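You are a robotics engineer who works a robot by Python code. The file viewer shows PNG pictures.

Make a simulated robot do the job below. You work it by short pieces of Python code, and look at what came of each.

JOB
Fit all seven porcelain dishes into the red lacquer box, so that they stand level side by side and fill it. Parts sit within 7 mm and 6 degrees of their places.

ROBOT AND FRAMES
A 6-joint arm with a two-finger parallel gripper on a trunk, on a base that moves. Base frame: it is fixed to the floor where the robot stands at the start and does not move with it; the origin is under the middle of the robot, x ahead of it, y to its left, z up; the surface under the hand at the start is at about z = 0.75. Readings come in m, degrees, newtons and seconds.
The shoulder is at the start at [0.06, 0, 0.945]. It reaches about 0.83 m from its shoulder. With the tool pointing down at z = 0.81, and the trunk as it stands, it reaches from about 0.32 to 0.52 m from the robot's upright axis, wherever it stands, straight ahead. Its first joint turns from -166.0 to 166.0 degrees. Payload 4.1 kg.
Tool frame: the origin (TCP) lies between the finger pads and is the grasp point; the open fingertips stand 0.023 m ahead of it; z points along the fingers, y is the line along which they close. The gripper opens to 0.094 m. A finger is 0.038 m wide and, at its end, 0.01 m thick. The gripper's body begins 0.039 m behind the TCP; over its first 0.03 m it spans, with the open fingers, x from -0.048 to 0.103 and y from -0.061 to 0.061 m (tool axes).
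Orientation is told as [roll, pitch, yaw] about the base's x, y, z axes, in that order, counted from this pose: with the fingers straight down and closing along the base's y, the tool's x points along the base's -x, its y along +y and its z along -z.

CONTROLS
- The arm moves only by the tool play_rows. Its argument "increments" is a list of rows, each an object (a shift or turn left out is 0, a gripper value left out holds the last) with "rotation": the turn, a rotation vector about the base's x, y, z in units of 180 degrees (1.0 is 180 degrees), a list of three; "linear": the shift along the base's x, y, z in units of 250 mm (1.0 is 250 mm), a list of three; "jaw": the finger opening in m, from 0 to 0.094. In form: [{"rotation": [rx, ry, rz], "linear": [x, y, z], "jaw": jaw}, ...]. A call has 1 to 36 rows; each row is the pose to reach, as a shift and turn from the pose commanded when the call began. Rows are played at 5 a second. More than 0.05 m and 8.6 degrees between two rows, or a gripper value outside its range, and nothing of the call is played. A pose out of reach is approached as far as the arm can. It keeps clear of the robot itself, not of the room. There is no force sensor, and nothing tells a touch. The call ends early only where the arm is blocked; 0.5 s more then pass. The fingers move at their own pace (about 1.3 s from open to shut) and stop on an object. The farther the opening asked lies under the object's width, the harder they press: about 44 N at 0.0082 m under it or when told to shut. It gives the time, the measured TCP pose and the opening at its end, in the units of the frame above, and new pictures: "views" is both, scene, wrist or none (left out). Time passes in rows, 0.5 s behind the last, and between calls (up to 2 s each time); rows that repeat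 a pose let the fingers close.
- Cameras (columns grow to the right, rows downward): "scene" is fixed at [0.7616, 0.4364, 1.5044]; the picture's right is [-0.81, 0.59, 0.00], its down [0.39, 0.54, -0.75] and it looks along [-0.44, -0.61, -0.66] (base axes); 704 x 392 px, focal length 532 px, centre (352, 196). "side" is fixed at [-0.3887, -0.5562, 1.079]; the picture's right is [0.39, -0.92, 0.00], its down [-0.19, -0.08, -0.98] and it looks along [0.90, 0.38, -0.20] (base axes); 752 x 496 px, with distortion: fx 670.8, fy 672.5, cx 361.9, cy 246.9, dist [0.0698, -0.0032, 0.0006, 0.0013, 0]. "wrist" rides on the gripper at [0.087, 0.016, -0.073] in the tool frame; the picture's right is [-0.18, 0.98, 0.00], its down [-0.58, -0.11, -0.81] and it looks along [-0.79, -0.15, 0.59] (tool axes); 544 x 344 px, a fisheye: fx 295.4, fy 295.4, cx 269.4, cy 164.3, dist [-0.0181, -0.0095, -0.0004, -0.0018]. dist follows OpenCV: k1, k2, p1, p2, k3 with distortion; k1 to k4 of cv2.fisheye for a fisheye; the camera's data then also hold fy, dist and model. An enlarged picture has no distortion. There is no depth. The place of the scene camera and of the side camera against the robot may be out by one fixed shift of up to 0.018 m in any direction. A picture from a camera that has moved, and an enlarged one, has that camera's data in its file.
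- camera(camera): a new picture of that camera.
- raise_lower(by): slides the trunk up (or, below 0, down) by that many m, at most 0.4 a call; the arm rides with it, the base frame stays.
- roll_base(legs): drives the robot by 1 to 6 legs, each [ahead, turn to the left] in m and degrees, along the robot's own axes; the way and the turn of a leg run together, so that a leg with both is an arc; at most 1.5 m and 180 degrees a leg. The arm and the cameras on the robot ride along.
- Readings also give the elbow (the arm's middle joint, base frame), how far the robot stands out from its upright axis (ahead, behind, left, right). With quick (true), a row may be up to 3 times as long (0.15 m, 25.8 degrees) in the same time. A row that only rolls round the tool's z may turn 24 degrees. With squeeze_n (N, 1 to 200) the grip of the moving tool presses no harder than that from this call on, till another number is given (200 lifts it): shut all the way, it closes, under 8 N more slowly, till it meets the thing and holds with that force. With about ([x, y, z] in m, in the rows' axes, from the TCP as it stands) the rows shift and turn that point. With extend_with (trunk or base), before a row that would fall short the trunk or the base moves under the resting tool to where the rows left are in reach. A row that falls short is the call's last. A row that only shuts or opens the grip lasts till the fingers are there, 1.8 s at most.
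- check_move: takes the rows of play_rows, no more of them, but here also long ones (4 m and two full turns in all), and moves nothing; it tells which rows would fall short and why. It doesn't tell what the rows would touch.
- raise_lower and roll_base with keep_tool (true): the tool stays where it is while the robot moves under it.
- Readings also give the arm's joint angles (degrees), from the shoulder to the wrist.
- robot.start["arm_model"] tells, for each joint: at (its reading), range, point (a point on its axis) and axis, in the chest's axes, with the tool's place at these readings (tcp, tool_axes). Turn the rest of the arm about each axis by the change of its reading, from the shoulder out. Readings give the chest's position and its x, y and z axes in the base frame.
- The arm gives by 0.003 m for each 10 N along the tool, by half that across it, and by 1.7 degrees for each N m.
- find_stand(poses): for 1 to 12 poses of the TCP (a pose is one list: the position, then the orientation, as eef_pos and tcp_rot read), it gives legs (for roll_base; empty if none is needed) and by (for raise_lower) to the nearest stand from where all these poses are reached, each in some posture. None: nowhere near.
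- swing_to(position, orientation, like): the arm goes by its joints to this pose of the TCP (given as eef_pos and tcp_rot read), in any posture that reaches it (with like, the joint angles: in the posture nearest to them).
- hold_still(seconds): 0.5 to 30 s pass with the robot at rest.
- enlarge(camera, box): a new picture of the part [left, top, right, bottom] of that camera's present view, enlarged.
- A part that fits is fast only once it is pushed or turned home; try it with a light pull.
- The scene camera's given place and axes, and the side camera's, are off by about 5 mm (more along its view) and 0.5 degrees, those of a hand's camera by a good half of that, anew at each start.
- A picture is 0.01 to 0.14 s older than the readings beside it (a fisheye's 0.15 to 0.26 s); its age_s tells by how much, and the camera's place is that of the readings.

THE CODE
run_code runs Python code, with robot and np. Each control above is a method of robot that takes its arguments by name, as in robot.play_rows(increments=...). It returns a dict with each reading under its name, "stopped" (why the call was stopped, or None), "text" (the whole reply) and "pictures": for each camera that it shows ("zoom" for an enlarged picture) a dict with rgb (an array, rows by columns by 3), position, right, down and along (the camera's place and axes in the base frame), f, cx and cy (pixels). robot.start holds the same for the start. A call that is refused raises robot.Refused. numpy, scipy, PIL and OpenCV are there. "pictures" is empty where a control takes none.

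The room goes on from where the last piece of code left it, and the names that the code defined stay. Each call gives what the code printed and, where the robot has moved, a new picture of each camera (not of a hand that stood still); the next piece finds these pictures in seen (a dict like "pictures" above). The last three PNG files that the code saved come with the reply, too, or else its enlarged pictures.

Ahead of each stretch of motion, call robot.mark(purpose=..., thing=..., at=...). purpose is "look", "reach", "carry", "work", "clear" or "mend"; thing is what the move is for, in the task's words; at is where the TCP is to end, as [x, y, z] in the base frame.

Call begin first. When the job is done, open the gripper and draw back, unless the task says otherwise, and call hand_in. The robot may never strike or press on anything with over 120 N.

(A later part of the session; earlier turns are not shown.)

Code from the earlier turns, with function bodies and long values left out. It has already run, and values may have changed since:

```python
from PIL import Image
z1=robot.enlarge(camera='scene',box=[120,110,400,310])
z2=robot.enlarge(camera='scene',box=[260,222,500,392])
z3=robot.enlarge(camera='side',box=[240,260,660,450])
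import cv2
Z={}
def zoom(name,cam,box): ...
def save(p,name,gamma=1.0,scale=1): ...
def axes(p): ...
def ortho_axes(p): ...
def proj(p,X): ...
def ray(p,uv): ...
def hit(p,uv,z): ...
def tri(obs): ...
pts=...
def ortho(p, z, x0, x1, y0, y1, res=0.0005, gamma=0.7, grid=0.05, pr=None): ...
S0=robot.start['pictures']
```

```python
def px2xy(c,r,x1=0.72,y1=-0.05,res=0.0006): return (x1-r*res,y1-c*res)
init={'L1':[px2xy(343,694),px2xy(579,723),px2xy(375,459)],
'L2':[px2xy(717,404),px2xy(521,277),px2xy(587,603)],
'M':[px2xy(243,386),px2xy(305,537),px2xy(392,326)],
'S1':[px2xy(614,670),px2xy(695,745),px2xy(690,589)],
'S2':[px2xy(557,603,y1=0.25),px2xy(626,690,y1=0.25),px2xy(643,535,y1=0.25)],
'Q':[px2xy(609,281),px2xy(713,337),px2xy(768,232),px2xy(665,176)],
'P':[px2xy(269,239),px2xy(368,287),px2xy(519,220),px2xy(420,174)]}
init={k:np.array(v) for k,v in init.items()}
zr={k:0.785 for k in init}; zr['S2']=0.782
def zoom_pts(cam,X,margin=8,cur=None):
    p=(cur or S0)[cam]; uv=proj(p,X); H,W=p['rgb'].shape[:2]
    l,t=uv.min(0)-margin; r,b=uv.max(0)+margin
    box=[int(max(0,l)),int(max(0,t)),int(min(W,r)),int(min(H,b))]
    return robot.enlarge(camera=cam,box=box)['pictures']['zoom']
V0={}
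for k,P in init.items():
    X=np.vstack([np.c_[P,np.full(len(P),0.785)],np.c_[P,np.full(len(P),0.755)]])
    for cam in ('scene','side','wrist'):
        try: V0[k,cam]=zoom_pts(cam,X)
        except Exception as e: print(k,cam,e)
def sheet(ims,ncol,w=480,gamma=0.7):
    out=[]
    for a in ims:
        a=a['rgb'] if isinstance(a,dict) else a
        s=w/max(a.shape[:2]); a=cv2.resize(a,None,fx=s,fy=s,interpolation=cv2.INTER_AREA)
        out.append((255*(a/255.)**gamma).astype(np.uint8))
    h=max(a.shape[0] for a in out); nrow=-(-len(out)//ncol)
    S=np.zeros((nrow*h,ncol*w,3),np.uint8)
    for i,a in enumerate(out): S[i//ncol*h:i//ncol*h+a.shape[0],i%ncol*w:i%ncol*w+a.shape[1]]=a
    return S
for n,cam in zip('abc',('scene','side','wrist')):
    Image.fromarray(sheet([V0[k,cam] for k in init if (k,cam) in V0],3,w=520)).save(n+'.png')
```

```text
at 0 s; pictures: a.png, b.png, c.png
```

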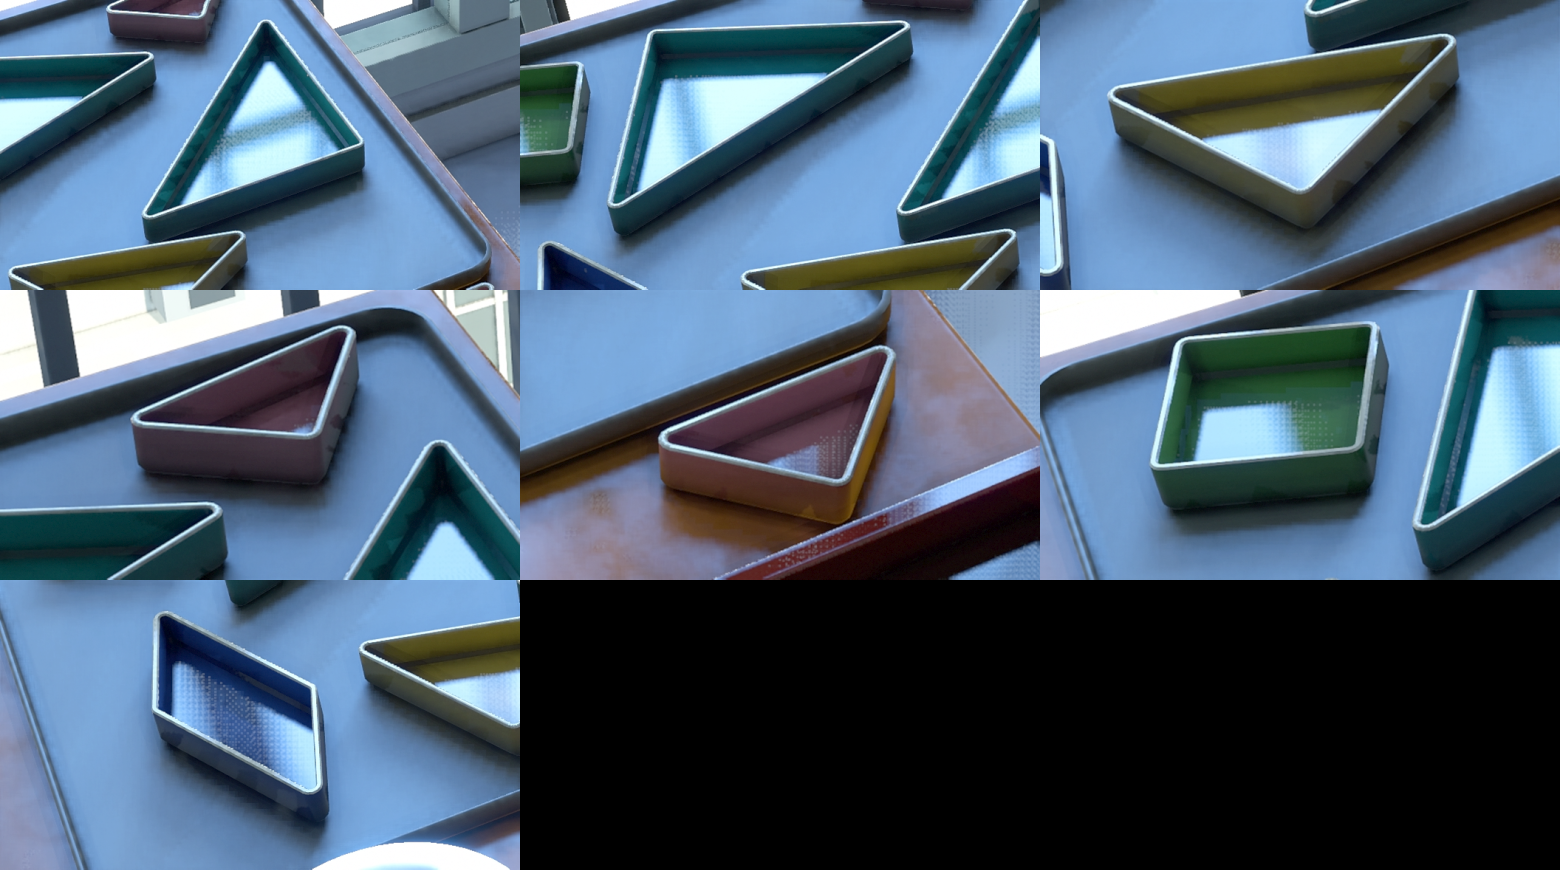

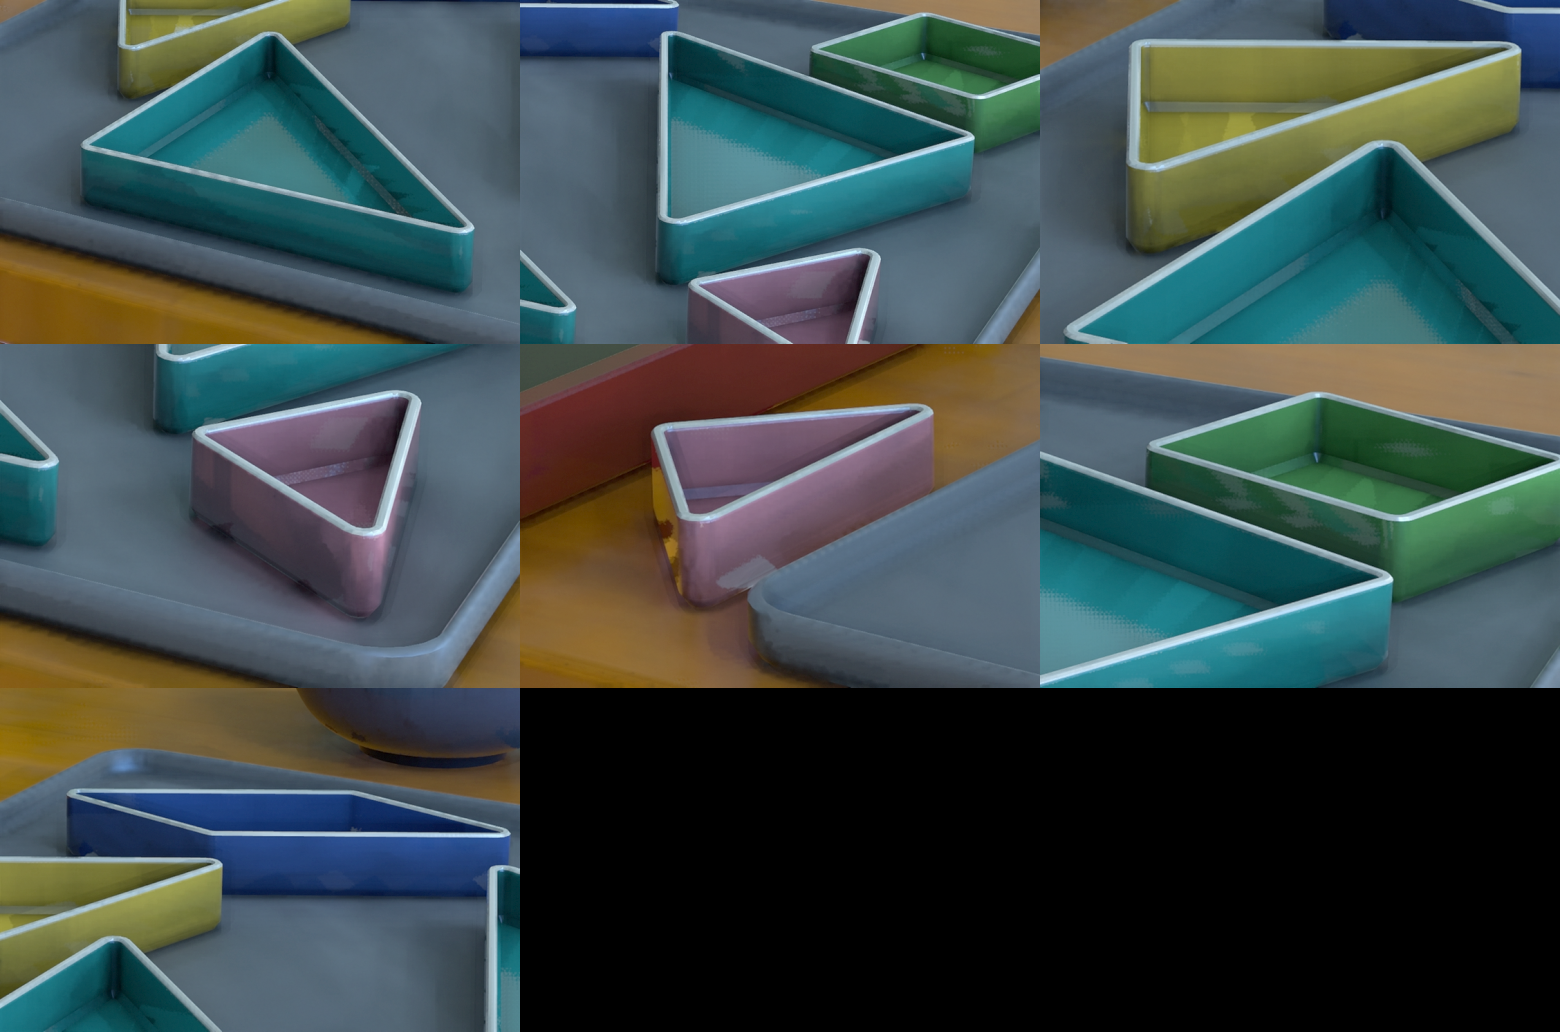

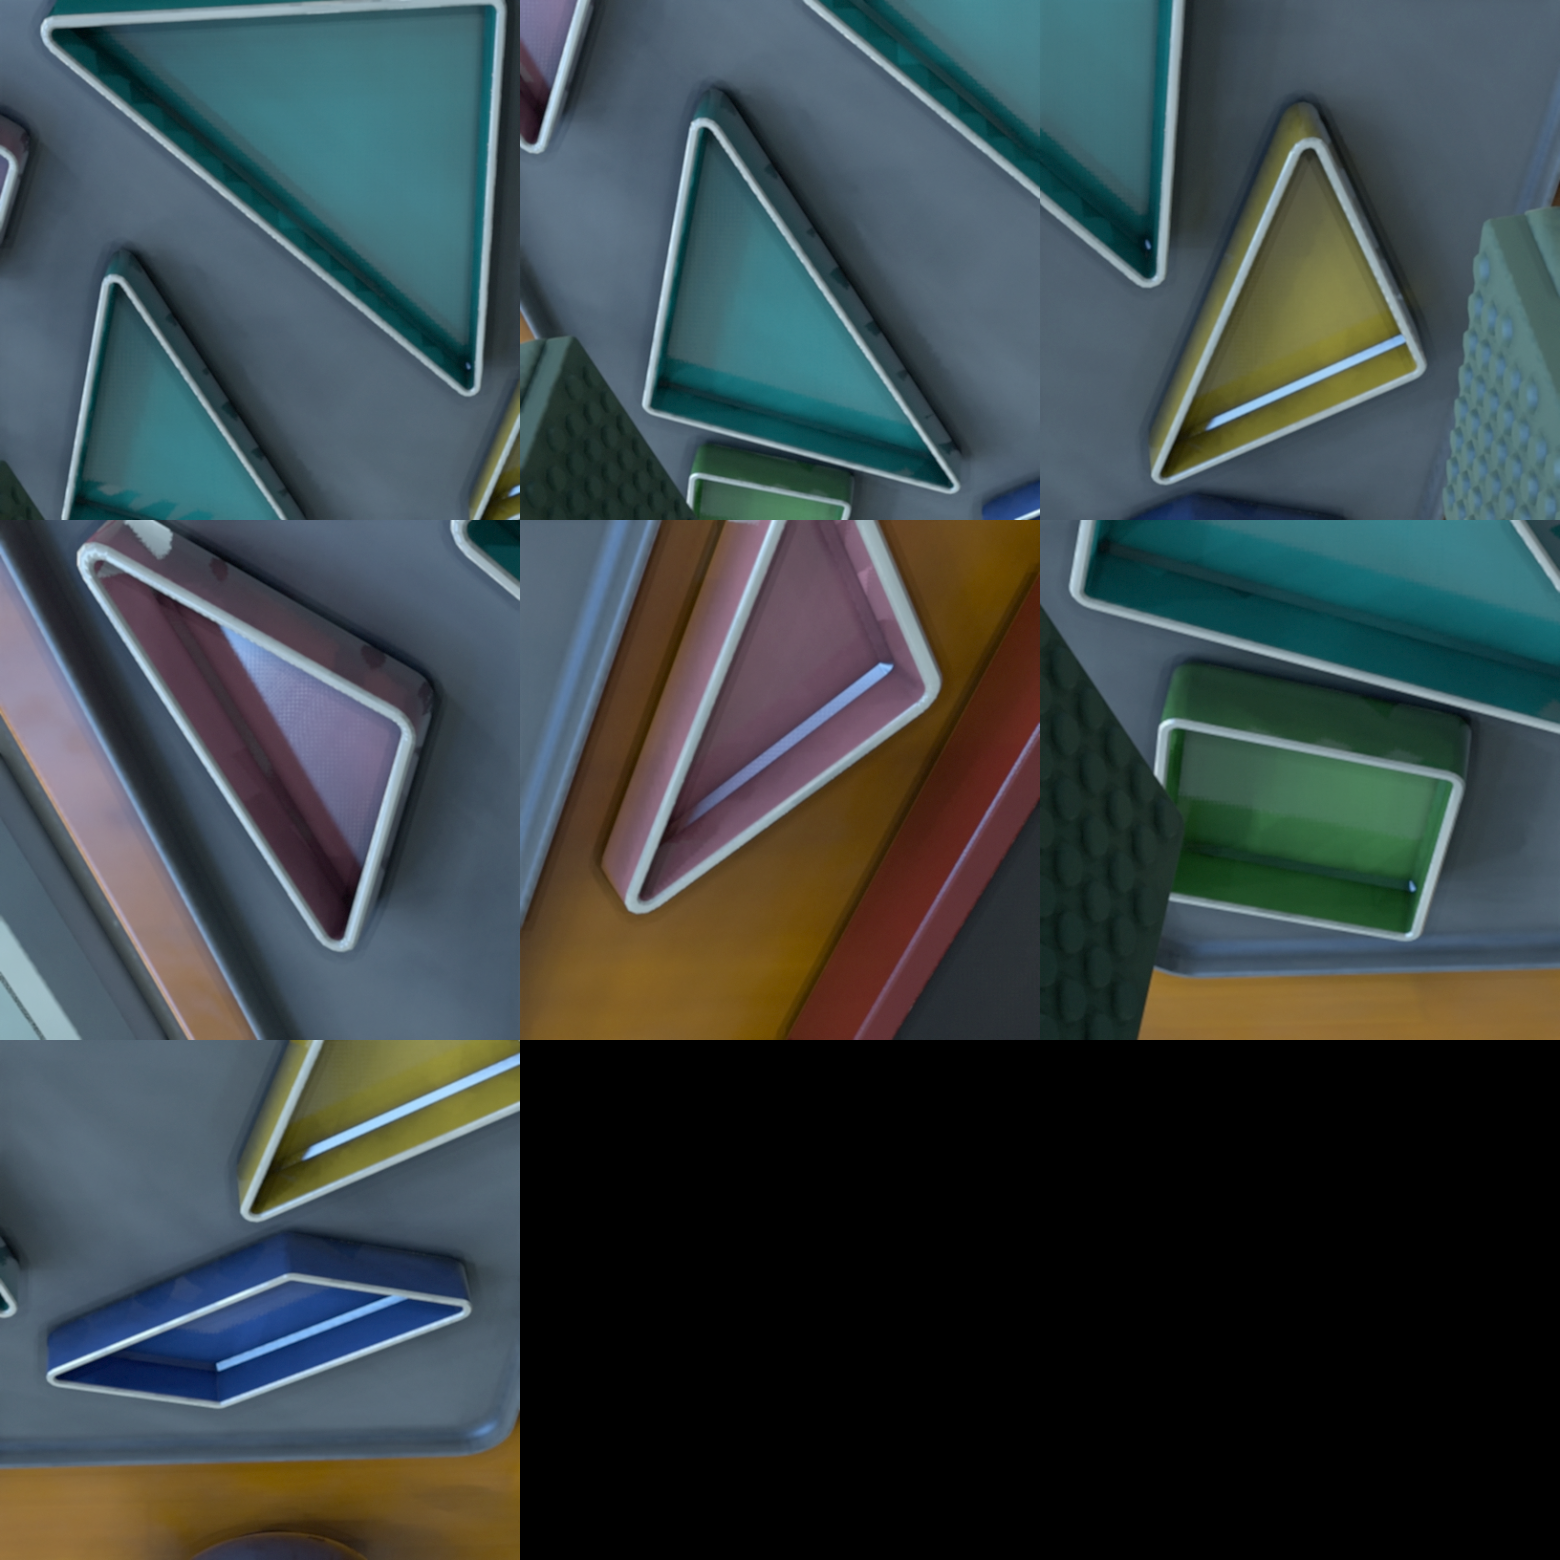

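```python
from scipy.optimize import least_squares
from scipy.spatial.transform import Rotation as Rot
from scipy.ndimage import map_coordinates, gaussian_filter, gaussian_filter1d
s2=np.sqrt(2)
# nominal shapes in units u (box side 4u), CCW, centred on centroid; triangles: apex first, hypotenuse = edge 1
def cen(P): P=np.array(P,float); return P-P.mean(0)
SH={'L':cen([(0,2),(-2,0),(2,0)]),'M':cen([(0,s2),(-s2,0),(s2,0)]),'S':cen([(0,1),(-1,0),(1,0)]),
    'Q':cen([(0,0),(s2,0),(s2,s2),(0,s2)])}
def area(P): return 0.5*np.sum(P[:,0]*np.roll(P[:,1],-1)-P[:,1]*np.roll(P[:,0],-1))
for k in init:
    if area(init[k])<0: init[k]=np.vstack([init[k][:1],init[k][:0:-1]])
    print(k,init[k].round(3).tolist(),np.linalg.norm(np.roll(init[k],-1,0)-init[k],axis=1).round(4))
def inset(P,d):
    E=np.roll(P,-1,0)-P; E/=np.linalg.norm(E,axis=1,keepdims=True); N=np.c_[-E[:,1],E[:,0]]
    Np=np.roll(N,1,0); return P+d*(N+Np)/(1+(N*Np).sum(1))[:,None]
def R2(t): return np.array([[np.cos(t),-np.sin(t)],[np.sin(t),np.cos(t)]])
def fit2(A,B):
    a=A-A.mean(0);b=B-B.mean(0); t=np.arctan2((a[:,0]*b[:,1]-a[:,1]*b[:,0]).sum(),(a*b).sum())
    c=B.mean(0)-R2(t)@A.mean(0); return np.r_[c,t],np.abs(A@R2(t).T+c-B).max()
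for nm,Pp in (('a',[(0,0),(2,0),(3,1),(1,1)]),('b',[(0,0),(2,0),(1,1),(-1,1)])):
    for r in range(2): print(nm,r,fit2(inset(cen(Pp)*0.0525,0.003),np.roll(init['P'],r,0)))
```

```text
L1 [[0.304, -0.256], [0.286, -0.397], [0.445, -0.275]] [0.1427 0.2002 0.1423]
L2 [[0.478, -0.48], [0.554, -0.363], [0.358, -0.402]] [0.1401 0.1996 0.1426]
M [[0.488, -0.196], [0.398, -0.233], [0.524, -0.285]] [0.0979 0.1369 0.0964]
S1 [[0.318, -0.418], [0.273, -0.467], [0.367, -0.464]] [0.0662 0.0936 0.0666]
S2 [[0.358, -0.084], [0.306, -0.126], [0.399, -0.136]] [0.0666 0.0936 0.0658]
Q [[0.551, -0.415], [0.518, -0.478], [0.581, -0.511], [0.614, -0.449]] [0.0709 0.0711 0.0703 0.0714]
P [[0.577, -0.211], [0.548, -0.271], [0.588, -0.361], [0.616, -0.302]] [0.066  0.0991 0.0655 0.0986]
a 0 (array([ 0.582     , -0.2864    , -1.97866061]), np.float64(0.029333901181634037))
a 1 (array([ 0.582     , -0.2864    ,  2.39580485]), np.float64(0.0409528683115406))
b 0 (array([ 0.582     , -0.2864    , -2.77580091]), np.float64(0.04434334852707578))
b 1 (array([ 0.582     , -0.2864    ,  1.96106537]), np.float64(0.0031845125265682617))
at 0 s; pictures: none, as the robot has not moved
```

```python
SH['P']=cen([(0,0),(2,0),(1,1),(-1,1)]); init['P']=np.roll(init['P'],1,0)
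G=dict(u=0.0525,d=0.003)
def shape(k,d=None,u=None): return inset(SH[k[0]]*(u or G['u']),G['d'] if d is None else d)
def poly(k,pose,d=None,u=None): return shape(k,d,u)@R2(pose[2]).T+pose[:2]
pose0={k:fit2(shape(k),init[k])[0] for k in init}
def white(p):
    if 'W' not in p: p['W']=p['rgb'].astype(np.float32).min(2)
    return p['W']
def samp(W,uv): return map_coordinates(W,[uv[...,1]-0.5,uv[...,0]-0.5],order=1,mode='constant',cval=np.nan)
def edge_pts(P3,n=14,m=0.010):
    out=[]
    for i in range(len(P3)):
        a,b=P3[i],P3[(i+1)%len(P3)]; L=np.linalg.norm(b-a)
        t=np.linspace(m/L,1-m/L,n); out.append(a+t[:,None]*(b-a))
    return out
def detect(p,P3,pr=None,coarse=0.012,win=0.0035,n=14,shift=None,minc=18):
    pr=pr or proj; W=white(p)
    E=edge_pts(P3,n); U=[pr(p,e) for e in E]
    sc=np.linalg.norm(pr(p,P3.mean(0)+0.001*np.array(p['right']))-pr(p,P3.mean(0)))*1000  # px per m
    Ns=[]
    for u in U:
        t=u[-1]-u[0]; t/=np.linalg.norm(t); Ns.append(np.array([-t[1],t[0]]))
    sh=np.zeros(2) if shift is None else np.array(shift,float)
    if coarse:
        Wg=gaussian_filter(W,max(1,0.0006*sc)); A=np.vstack(U); N=np.repeat(np.array(Ns),n,0)
        g=np.arange(-coarse*sc,coarse*sc,max(1,0.0005*sc)); GX=np.stack(np.meshgrid(g,g),-1).reshape(-1,1,2)+sh
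        c=samp(Wg,A+GX); s=np.minimum(c-samp(Wg,A+GX+N*0.003*sc),c-samp(Wg,A+GX-N*0.003*sc))
        s=np.nan_to_num(np.clip(s,0,60)).sum(1); sh=GX[s.argmax(),0]
    obs=[]
    for i,(u,nn) in enumerate(zip(U,Ns)):
        tt=np.array([nn[1],-nn[0]]); s=np.arange(-(win+0.003)*sc,(win+0.003)*sc,0.25)
        for q in u+sh:
            pf=np.mean([samp(W,q+s[:,None]*nn+a*tt) for a in (-2,-1,0,1,2)],0)
            if np.isnan(pf).any(): continue
            pf=gaussian_filter1d(pf,2)
            j=np.argmax(np.where(np.abs(s)<win*sc,pf,-1)); w=int(0.0035*sc/0.25)
            lo=pf[max(0,j-w):j+1].min(); hi=pf[j:j+w+1].min()
            if pf[j]-max(lo,hi)<minc: continue
            a=j
            while a>0 and pf[a]>(pf[j]+lo)/2: a-=1
            b=j
            while b<len(s)-1 and pf[b]>(pf[j]+hi)/2: b+=1
            wd=(b-a)*0.25/sc
            if wd>0.0045: continue
            obs.append((i,*(q+(s[a]+s[b])/2*nn),wd))
    return np.array(obs).reshape(-1,4)
def draw(p,obs=None,polys=(),pr=None):
    a=p['rgb'].copy()
    for P3 in polys:
        pts=np.vstack([np.linspace(P3[i],P3[(i+1)%len(P3)],12) for i in range(len(P3))])
        cv2.polylines(a,[np.round(((pr or proj)(p,pts)-0.5)*16).astype(np.int32)],True,(255,255,0),1,cv2.LINE_AA,4)
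    if obs is not None:
        for o in obs: cv2.circle(a,(int((o[1]-.5)*16),int((o[2]-.5)*16)),32,(255,0,0),-1,cv2.LINE_AA,4)
    return a
def P3of(k,pose,z,d=None): P=poly(k,pose,d); return np.c_[P,np.full(len(P),z)]
D0={}
for (k,cam),p in V0.items():
    D0[k,cam]=detect(p,P3of(k,pose0[k],zr[k]),coarse=0.015)
    print(k,cam,len(D0[k,cam]),np.median(D0[k,cam][:,3]).round(4),end=' | ')
for n,cam in zip('abc',('scene','side','wrist')):
    Image.fromarray(sheet([draw(V0[k,cam],D0[k,cam]) for k in init],4,w=400)).save(n+'.png')
```

```text
L1 scene 28 0.0019 | L1 side 34 0.0021 | L1 wrist 32 0.0026 | L2 scene 35 0.0014 | L2 side 42 0.0021 | L2 wrist 38 0.0028 | M scene 29 0.0012 | M side 42 0.0021 | M wrist 42 0.0028 | S1 scene 42 0.0011 | S1 side 42 0.0021 | S1 wrist 42 0.0026 | S2 scene 42 0.0014 | S2 side 42 0.0021 | S2 wrist 35 0.0026 | Q scene 56 0.0018 | Q side 56 0.0017 | Q wrist 46 0.0023 | P scene 56 0.0021 | P side 56 0.0016 | P wrist 56 0.0022 |
at 0 s; pictures: a.png, b.png, c.png
```

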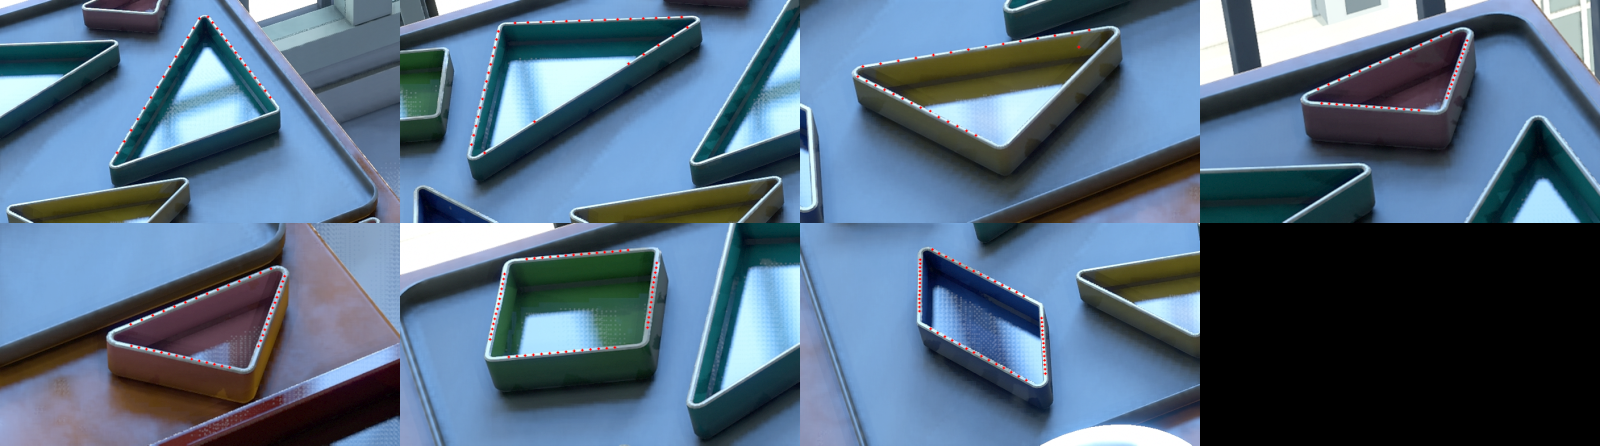

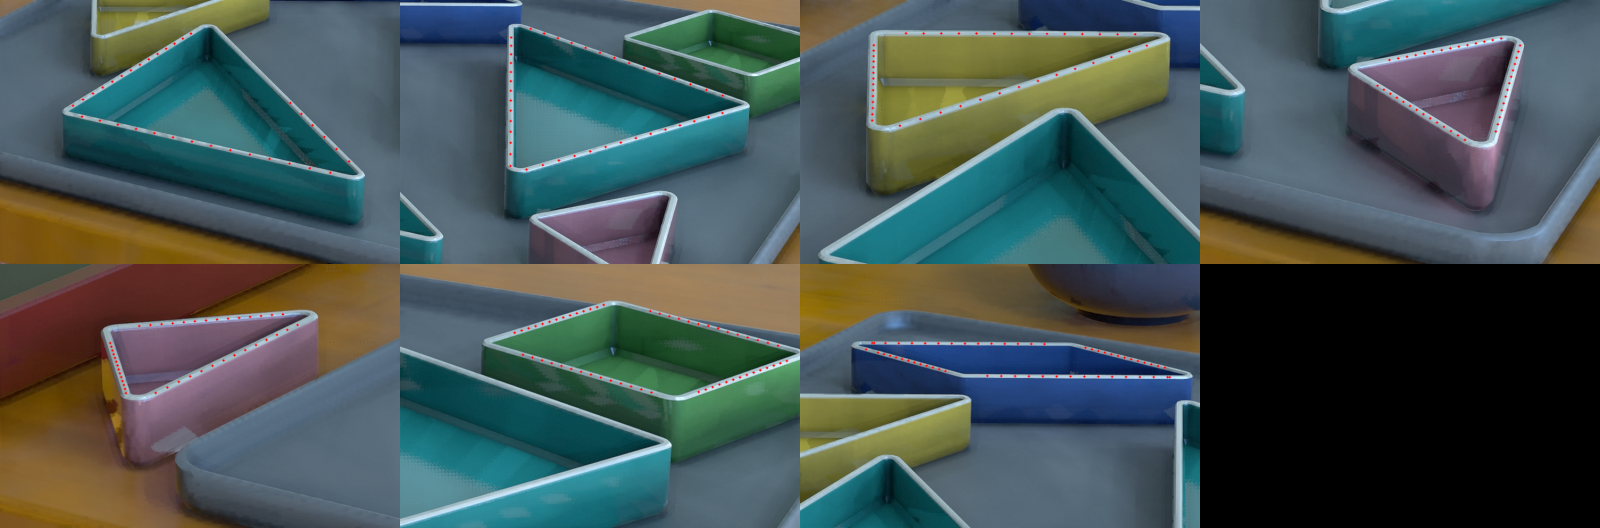

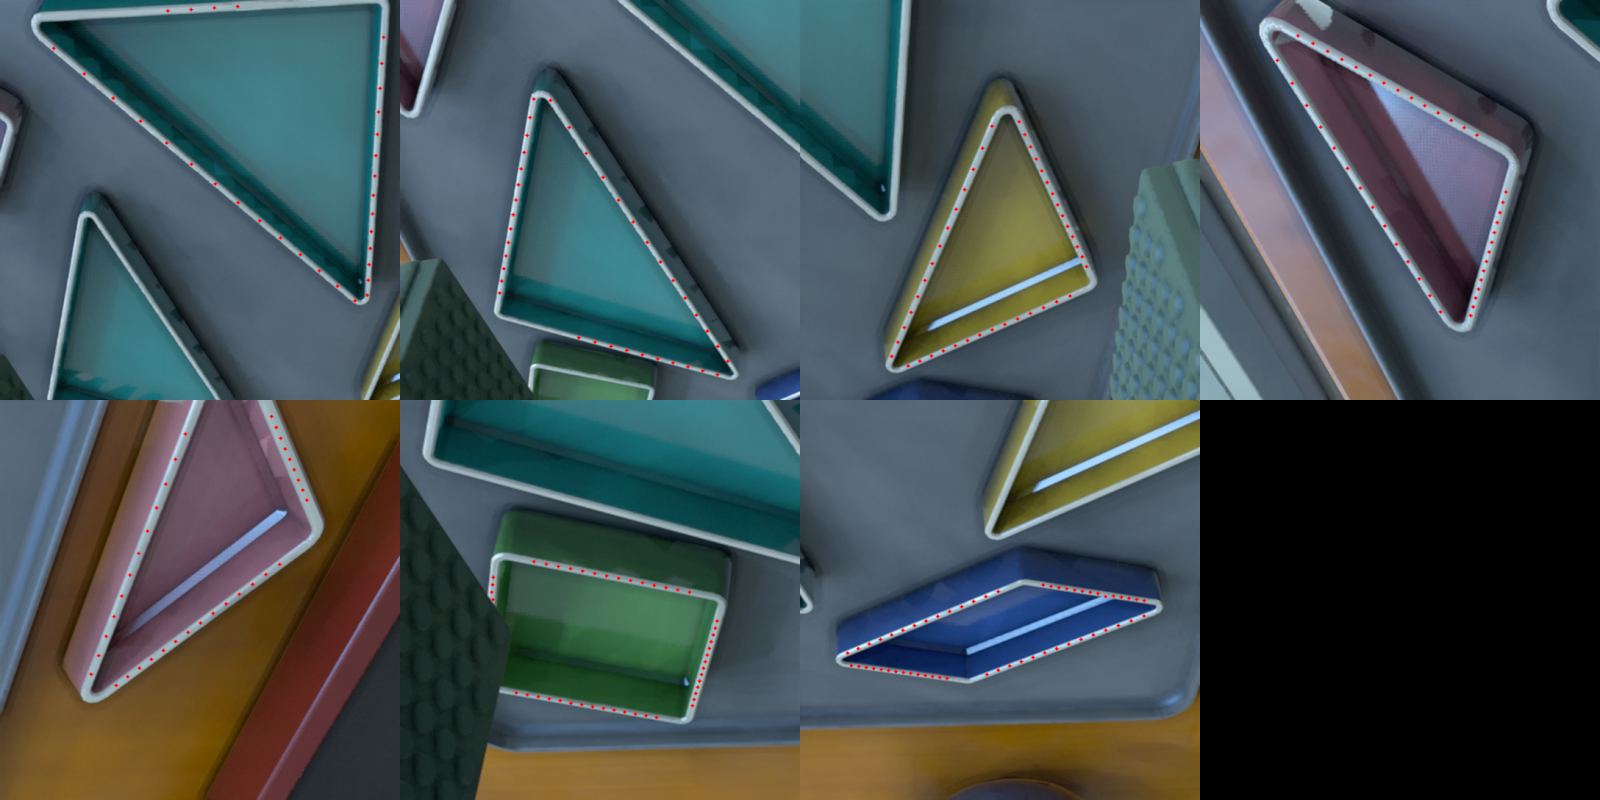

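```python
from scipy.sparse import lil_matrix
PAR={}; PRI={}
def addpar(n,v,sig=None,mu=None):
    PAR[n]=np.atleast_1d(np.array(v,float)).copy()
    if sig is not None: PRI[n]=(PAR[n].copy() if mu is None else np.atleast_1d(mu),np.broadcast_to(sig,PAR[n].shape).copy())
dg=np.pi/180
addpar('c_scene',np.zeros(6),[0.012]*3+[0.5*dg]*3)
addpar('c_side',np.zeros(6),[0.012]*3+[0.5*dg]*3)
addpar('c_wrist',np.zeros(6),[0.003]*3+[0.3*dg]*3)
addpar('u',0.0525,0.01);addpar('d',0.003,0.005)
addpar('z_tray',0.783,0.02);addpar('z_table',0.780,0.02)
OBJ={}
for k in init:
    addpar(k+'@0',pose0[k]); OBJ[k+'@0']=('dish',k,'z_table' if k=='S2' else 'z_tray')
OBS=[]
def meta(p): return {k:v for k,v in p.items() if k not in('rgb','W')}
def corr(p,cam,view=None,par=None):
    par=par or PAR
    A=ortho_axes(p); c=par['c_'+cam].copy()
    if view is not None and view in par: c=c+par[view]
    q=dict(p); q['position']=p['position']+c[:3]@A
    A2=Rot.from_rotvec(c[3:]).as_matrix().T@A
    q['right'],q['down'],q['along']=A2
    return q
def obj_poly(o,par=None):
    par=par or PAR; t=OBJ[o]
    if t[0]=='dish':
        P=poly(t[1],par[o],par['d'][0],par['u'][0]); return np.c_[P,np.full(len(P),par[t[2]][0])]
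    return t[1](par)
def add_obs(o,cam,p,D,view=None,sig=None):
    if len(D)==0: return
    if view is not None and view not in PAR: addpar(view,np.zeros(6),[0.0004]*3+[0.08*dg]*3)
    OBS.append(dict(o=o,cam=cam,p=meta(p),e=D[:,0].astype(int),uv=D[:,1:3],view=view,sig=sig or {'scene':0.0012,'side':0.0006,'wrist':0.0006}[cam]))
def res_obs(ob,par):
    q=corr(ob['p'],ob['cam'],ob['view'],par)
    if 'fn' in ob: return ob['fn'](q,par)
    P=obj_poly(ob['o'],par)
    a=P[ob['e']]; b=P[(ob['e']+1)%len(P)]; d=ray(q,ob['uv'])
    n=np.cross(d,b-a); n/=np.linalg.norm(n,axis=1,keepdims=True)
    return ((a-q['position'])*n).sum(1)
def deps(ob):
    s=['c_'+ob['cam']]+([ob['view']] if ob['view'] else [])
    if 'fn' in ob: return s+ob['deps']
    t=OBJ[ob['o']]
    return s+([ob['o'],'u','d',t[2]] if t[0]=='dish' else list(t[2]))
def solve(free=None,obs=None,verbose=True):
    obs=OBS if obs is None else obs
    names=[n for n in PAR if free is None or n in free]
    ix={};i=0
    for n in names: ix[n]=slice(i,i+len(PAR[n])); i+=len(PAR[n])
    N=i
    for it in range(12):
        H=np.eye(N)*1e-3; g=np.zeros(N)
        for n in names:
            if n in PRI:
                mu,sg=PRI[n]; j=np.arange(N)[ix[n]]; H[j,j]+=1/sg**2; g[j]+=(PAR[n]-mu)/sg**2
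        for ob in obs:
            dp=[n for n in dict.fromkeys(deps(ob)) if n in ix]
            if not dp: continue
            r=res_obs(ob,PAR); J=[];cols=[]
            for n in dp:
                for j in range(len(PAR[n])):
                    PAR[n][j]+=1e-6; J.append((res_obs(ob,PAR)-r)/1e-6); PAR[n][j]-=1e-6; cols.append(ix[n].start+j)
            J=np.array(J).T; sc=ob['sig']*(0.5 if it>2 else 10)
            w=1/(1+(r/sc)**2)/ob['sig']**2
            H[np.ix_(cols,cols)]+=J.T@(J*w[:,None]); g[cols]+=J.T@(w*r)
        dx=-np.linalg.solve(H,g)
        for n in names: PAR[n]+=dx[ix[n]]
        if it>4 and np.abs(dx).max()<2e-5: break
    C=np.sqrt(np.diag(np.linalg.inv(H)))
    G['u']=PAR['u'][0];G['d']=PAR['d'][0]
    global SD; SD={n:C[ix[n]] for n in names}
    if verbose:
        for n in names:
            if verbose is True or n in verbose: print(n,(PAR[n]*1000).round(1),'+-',(SD[n]*1000).round(1))
def report(obs=None):
    print(' | '.join('%s %s %s %.2f'%(ob.get('o'),ob['cam'],ob['view'] or '',1000*np.median(np.abs(res_obs(ob,PAR)))) for ob in (obs or OBS)))
for (k,cam),p in V0.items(): add_obs(k+'@0',cam,p,D0[k,cam],view='v0' if cam=='wrist' else None)
solve(); report()
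```

```text
c_scene [ 2.4  5.   1.  -7.1 -0.2  4.5] +- [4.8 4.6 9.6 1.8 3.4 2.8]
c_side [-1.3  2.3  5.5 -3.6 -4.9 -1.1] +- [4.  3.3 7.1 0.7 3.9 1. ]
c_wrist [-0.4  0.5 -0.5 -1.7  1.   3.1] +- [2.8 2.8 2.8 2.  3.5 2.7]
u [54.3] +- [0.6]
d [2.3] +- [0.1]
z_tray [778.3] +- [4.3]
z_table [774.3] +- [4.3]
L1@0 [ 348.8 -309.9  645.6] +- [3.2 3.  4.4]
L2@0 [  470.4  -417.2 -2932.5] +- [3.9 3.5 4.2]
M@0 [ 477.1 -237.1 -402. ] +- [3.9 3.1 4.9]
S1@0 [ 323.2 -454.4   35.7] +- [3.2 3.6 5.9]
S2@0 [ 361.2 -109.6 -129.5] +- [3.3 3.3 6.7]
Q@0 [  575.4  -467.  -2061.9] +- [4.7 3.9 6.9]
P@0 [ 592.  -286.3 1952.9] +- [4.8 3.3 4.9]
v0 [-0.   0.  -0.  -0.1  0.1  0.2] +- [0.4 0.4 0.4 1.4 1.4 1.4]
L1@0 scene  0.07 | L1@0 side  0.06 | L1@0 wrist v0 0.06 | L2@0 scene  0.04 | L2@0 side  0.02 | L2@0 wrist v0 0.03 | M@0 scene  0.07 | M@0 side  0.04 | M@0 wrist v0 0.04 | S1@0 scene  0.03 | S1@0 side  0.03 | S1@0 wrist v0 0.09 | S2@0 scene  0.05 | S2@0 side  0.08 | S2@0 wrist v0 0.03 | Q@0 scene  0.06 | Q@0 side  0.04 | Q@0 wrist v0 0.05 | P@0 scene  0.11 | P@0 side  0.03 | P@0 wrist v0 0.04
at 0 s; pictures: none, as the robot has not moved
```

```python
addpar('box',[0.434,0.048,-0.115]); addpar('bh',[0.109,0.109],0.02); addpar('bt',0.009,0.01); addpar('z_box',0.778,0.02); addpar('z_floor',0.753,0.02); addpar('z_tab',0.748,0.02)
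def boxpoly(par,z,out=0):
    h=par['bh']+out; P=np.array([(-1,-1),(1,-1),(1,1),(-1,1)])*h@R2(par['box'][2]).T+par['box'][:2]
    return np.c_[P,np.full(4,z)]
OBJ['box_in']=('f',lambda par:boxpoly(par,par['z_box'][0]),['box','bh','z_box'])
OBJ['box_out']=('f',lambda par:boxpoly(par,par['z_box'][0],par['bt'][0]),['box','bh','z_box','bt'])
OBJ['box_floor']=('f',lambda par:boxpoly(par,par['z_floor'][0]),['box','bh','z_floor'])
OBJ['box_foot']=('f',lambda par:boxpoly(par,par['z_tab'][0],par['bt'][0]),['box','bh','z_tab','bt'])
B0={}
cs=obj_poly('box_in')
for i,c in enumerate(cs):
    X=c+np.array([[a,b,z] for a in(-.03,.03) for b in (-.03,.03) for z in (0,-0.03)])
    for cam in ('scene','side'):
        try: B0[i,cam]=zoom_pts(cam,X,margin=2)
        except Exception as e: print(i,cam,e)
for n,cam in zip('ab',('scene','side')):
    Image.fromarray(sheet([B0[i,cam] for i in range(4) if (i,cam) in B0],2,w=B0[0,cam]['rgb'].shape[1],gamma=0.55)).save(n+'.png')
print({k:v['rgb'].shape for k,v in B0.items()})
```

```text
{(0, 'scene'): (392, 704, 3), (0, 'side'): (497, 752, 3), (1, 'scene'): (392, 704, 3), (1, 'side'): (497, 752, 3), (2, 'scene'): (392, 704, 3), (2, 'side'): (497, 752, 3), (3, 'scene'): (392, 704, 3), (3, 'side'): (497, 752, 3)}
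at 0 s; pictures: a.png, b.png
```

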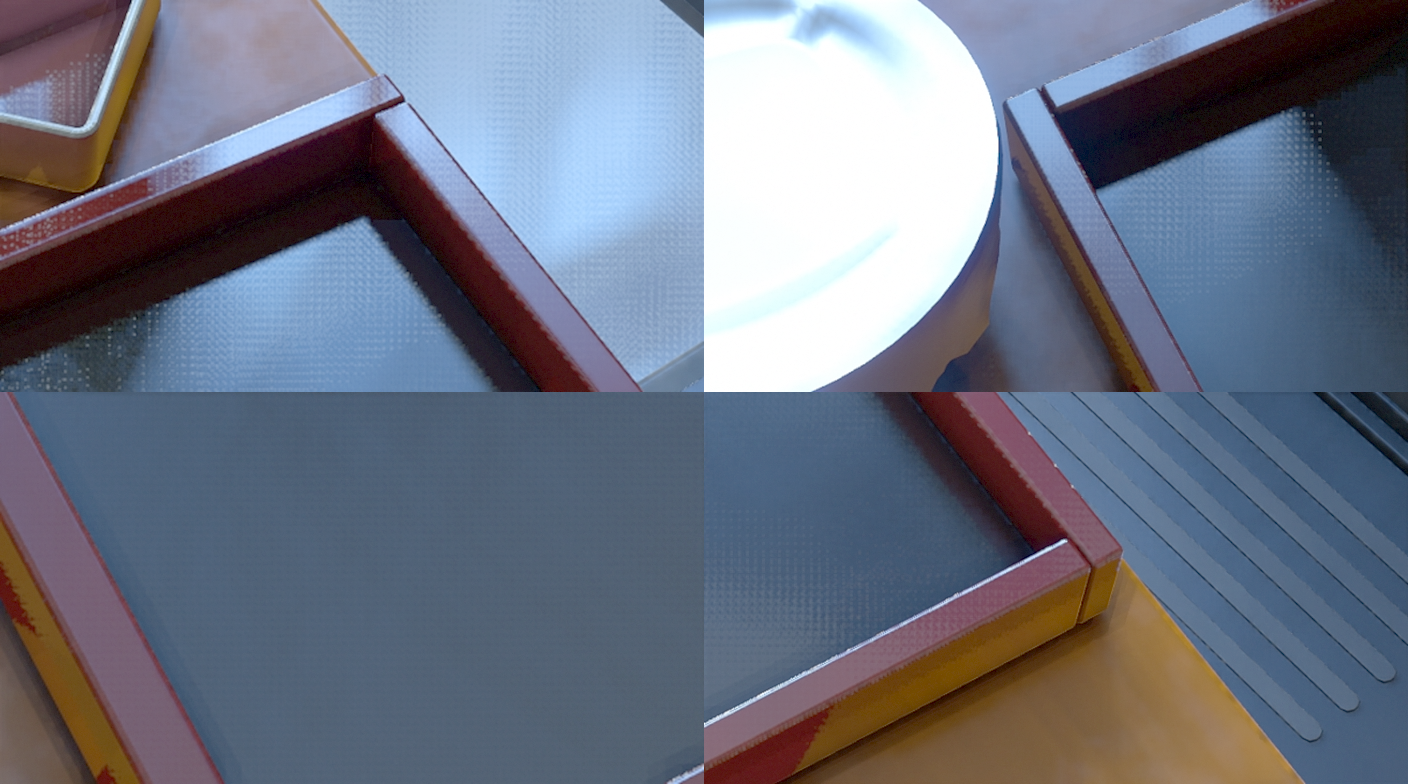

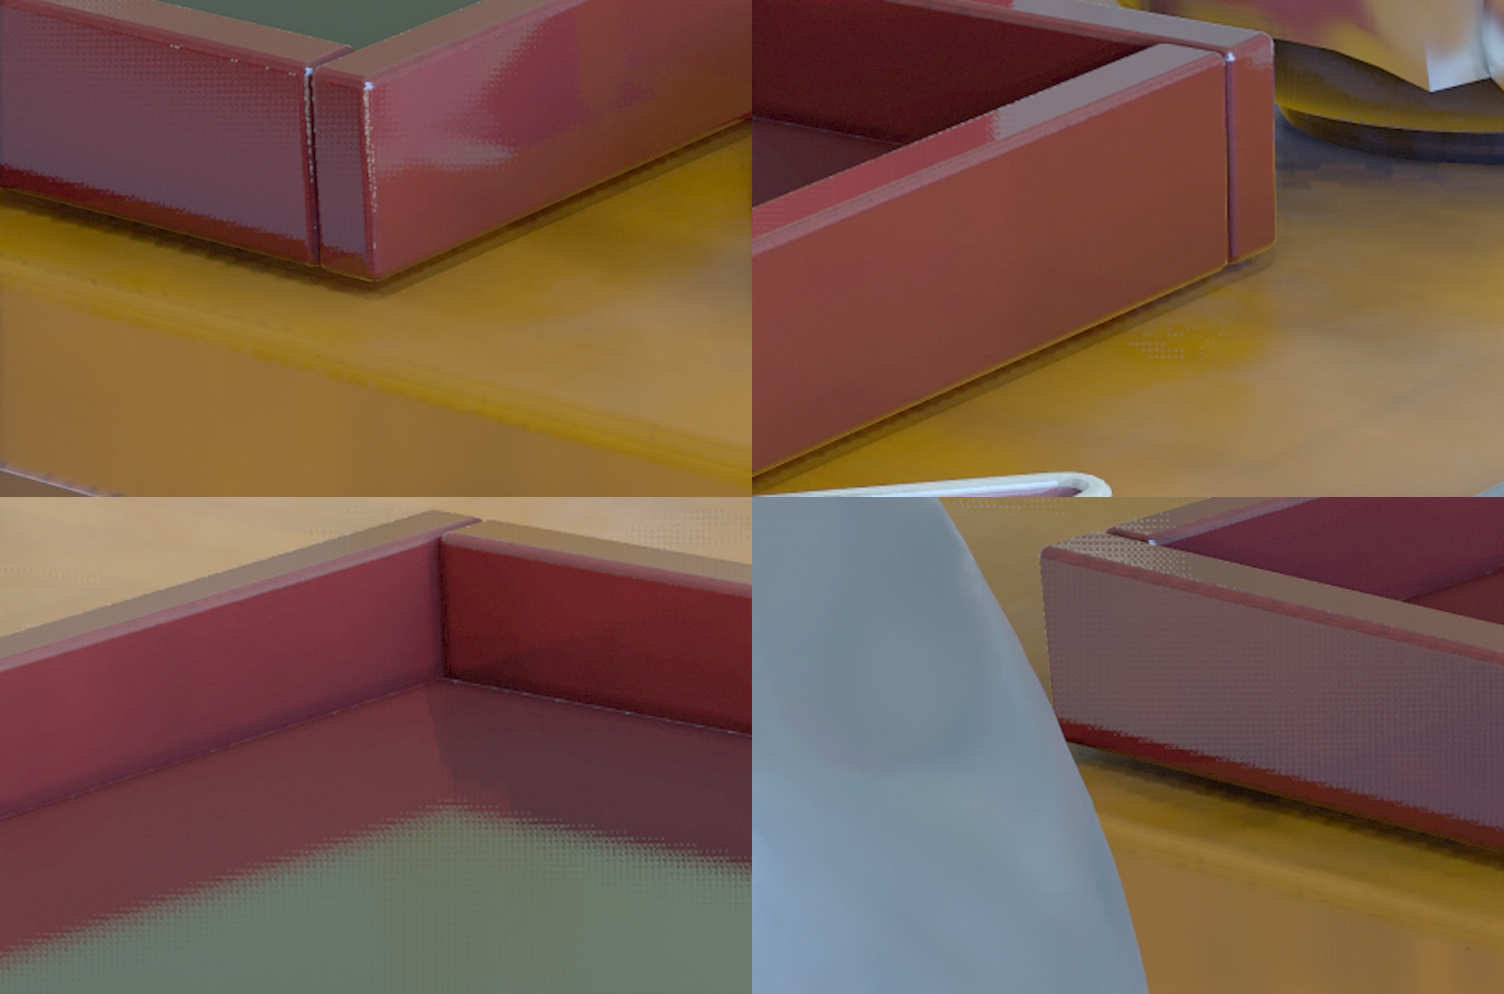

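```python
def man(o,cam,p,pts,off=(0,0),view=None,sig=0.001):
    D=np.array([(e,u-off[0],v-off[1],0) for e,u,v in pts],float); add_obs(o,cam,p,D,view=view,sig=sig)
n0=len(OBS)
man('box_in','scene',B0[0,'scene'],[(0,0,266),(0,200,185),(0,370,114),(3,380,122),(3,597,390)])
man('box_out','scene',B0[0,'scene'],[(0,0,228),(0,200,148),(0,380,74),(3,410,103),(3,639,389)])
man('box_in','scene',B0[1,'scene'],[(0,1060,112),(0,1300,9),(1,1056,119),(1,1097,194),(1,1202,390)],off=(704,0))
man('box_out','scene',B0[1,'scene'],[(0,1045,83),(0,1235,3),(1,1005,103),(1,1153,390)],off=(704,0))
man('box_in','scene',B0[3,'scene'],[(2,706,722),(2,1064,539),(3,922,394),(3,1066,537)],off=(704,392))
man('box_out','scene',B0[3,'scene'],[(2,706,760),(2,1088,571),(3,997,394),(3,1122,549)],off=(704,392))
man('box_foot','scene',B0[3,'scene'],[(2,795,773),(2,1075,627)],off=(704,392))
man('box_in','side',B0[0,'side'],[(3,345,44),(3,165,0),(0,357,45),(0,478,0)])
man('box_out','side',B0[0,'side'],[(3,300,69),(3,175,41),(0,372,81),(0,570,3)])
man('box_foot','side',B0[0,'side'],[(3,0,188),(3,310,266),(0,380,280),(0,750,118)])
man('box_in','side',B0[1,'side'],[(0,754,207),(0,1158,43),(1,1150,41),(1,960,2)],off=(752,0))
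man('box_foot','side',B0[1,'side'],[(0,754,474),(0,1222,266)],off=(752,0))
man('box_out','side',B0[2,'side'],[(2,2,638),(2,432,510),(1,490,520),(1,750,564)],off=(0,497))
man('box_in','side',B0[2,'side'],[(2,2,664),(2,438,532),(1,452,536),(1,750,586)],off=(0,497))
man('box_floor','side',B0[2,'side'],[(2,2,820),(2,440,681),(1,455,681),(1,750,735)],off=(0,497))
man('box_in','side',B0[3,'side'],[(3,1190,553),(3,1502,625),(2,1165,541),(2,1300,499)],off=(752,497))
man('box_foot','side',B0[3,'side'],[(3,1075,742),(3,1490,848)],off=(752,497))
solve(verbose=['box','bh','bt','z_box','z_floor','z_tab','z_tray','z_table','u','d','c_scene','c_side','c_wrist']); report(OBS[n0:])
zoom('w3','wrist',[420,0,544,120])
q=corr(Z['w3'],'wrist','v0')
save(draw(q,polys=[obj_poly('box_in'),obj_poly('box_out')]),'c.png',0.6,2)
for n,cam in zip('ab',('scene','side')):
    Image.fromarray(sheet([draw(corr(B0[i,cam],cam),polys=[obj_poly(o) for o in('box_in','box_out','box_floor','box_foot')]) for i in range(4)],2,w=B0[0,cam]['rgb'].shape[1],gamma=0.55)).save(n+'.png')
```

```text
c_scene [ 2.6  5.3  0.1 -7.3 -0.4  4.5] +- [4.8 4.3 9.4 1.7 3.4 2.8]
c_side [-1.4  2.8  4.7 -3.7 -4.8 -1.1] +- [3.9 3.1 6.8 0.6 3.8 1. ]
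c_wrist [-0.5  0.2 -0.3 -1.7  0.9  3. ] +- [2.8 2.8 2.8 2.  3.5 2.7]
u [54.4] +- [0.6]
d [2.3] +- [0.1]
z_tray [777.5] +- [4.]
z_table [773.6] +- [4.]
box [ 437.8   54.3 -142.6] +- [3.8 4.2 4.7]
bh [109.5 109.5] +- [1.1 1.1]
bt [9.4] +- [0.5]
z_box [780.6] +- [4.]
z_floor [761.9] +- [4.2]
z_tab [754.8] +- [4.2]
box_in scene  0.16 | box_out scene  0.12 | box_in scene  0.10 | box_out scene  0.32 | box_in scene  0.20 | box_out scene  0.11 | box_foot scene  0.01 | box_in side  0.22 | box_out side  0.23 | box_foot side  0.12 | box_in side  0.18 | box_foot side  0.28 | box_out side  0.08 | box_in side  0.28 | box_floor side  0.04 | box_in side  0.27 | box_foot side  0.02
at 0 s; pictures: c.png, a.png, b.png
```

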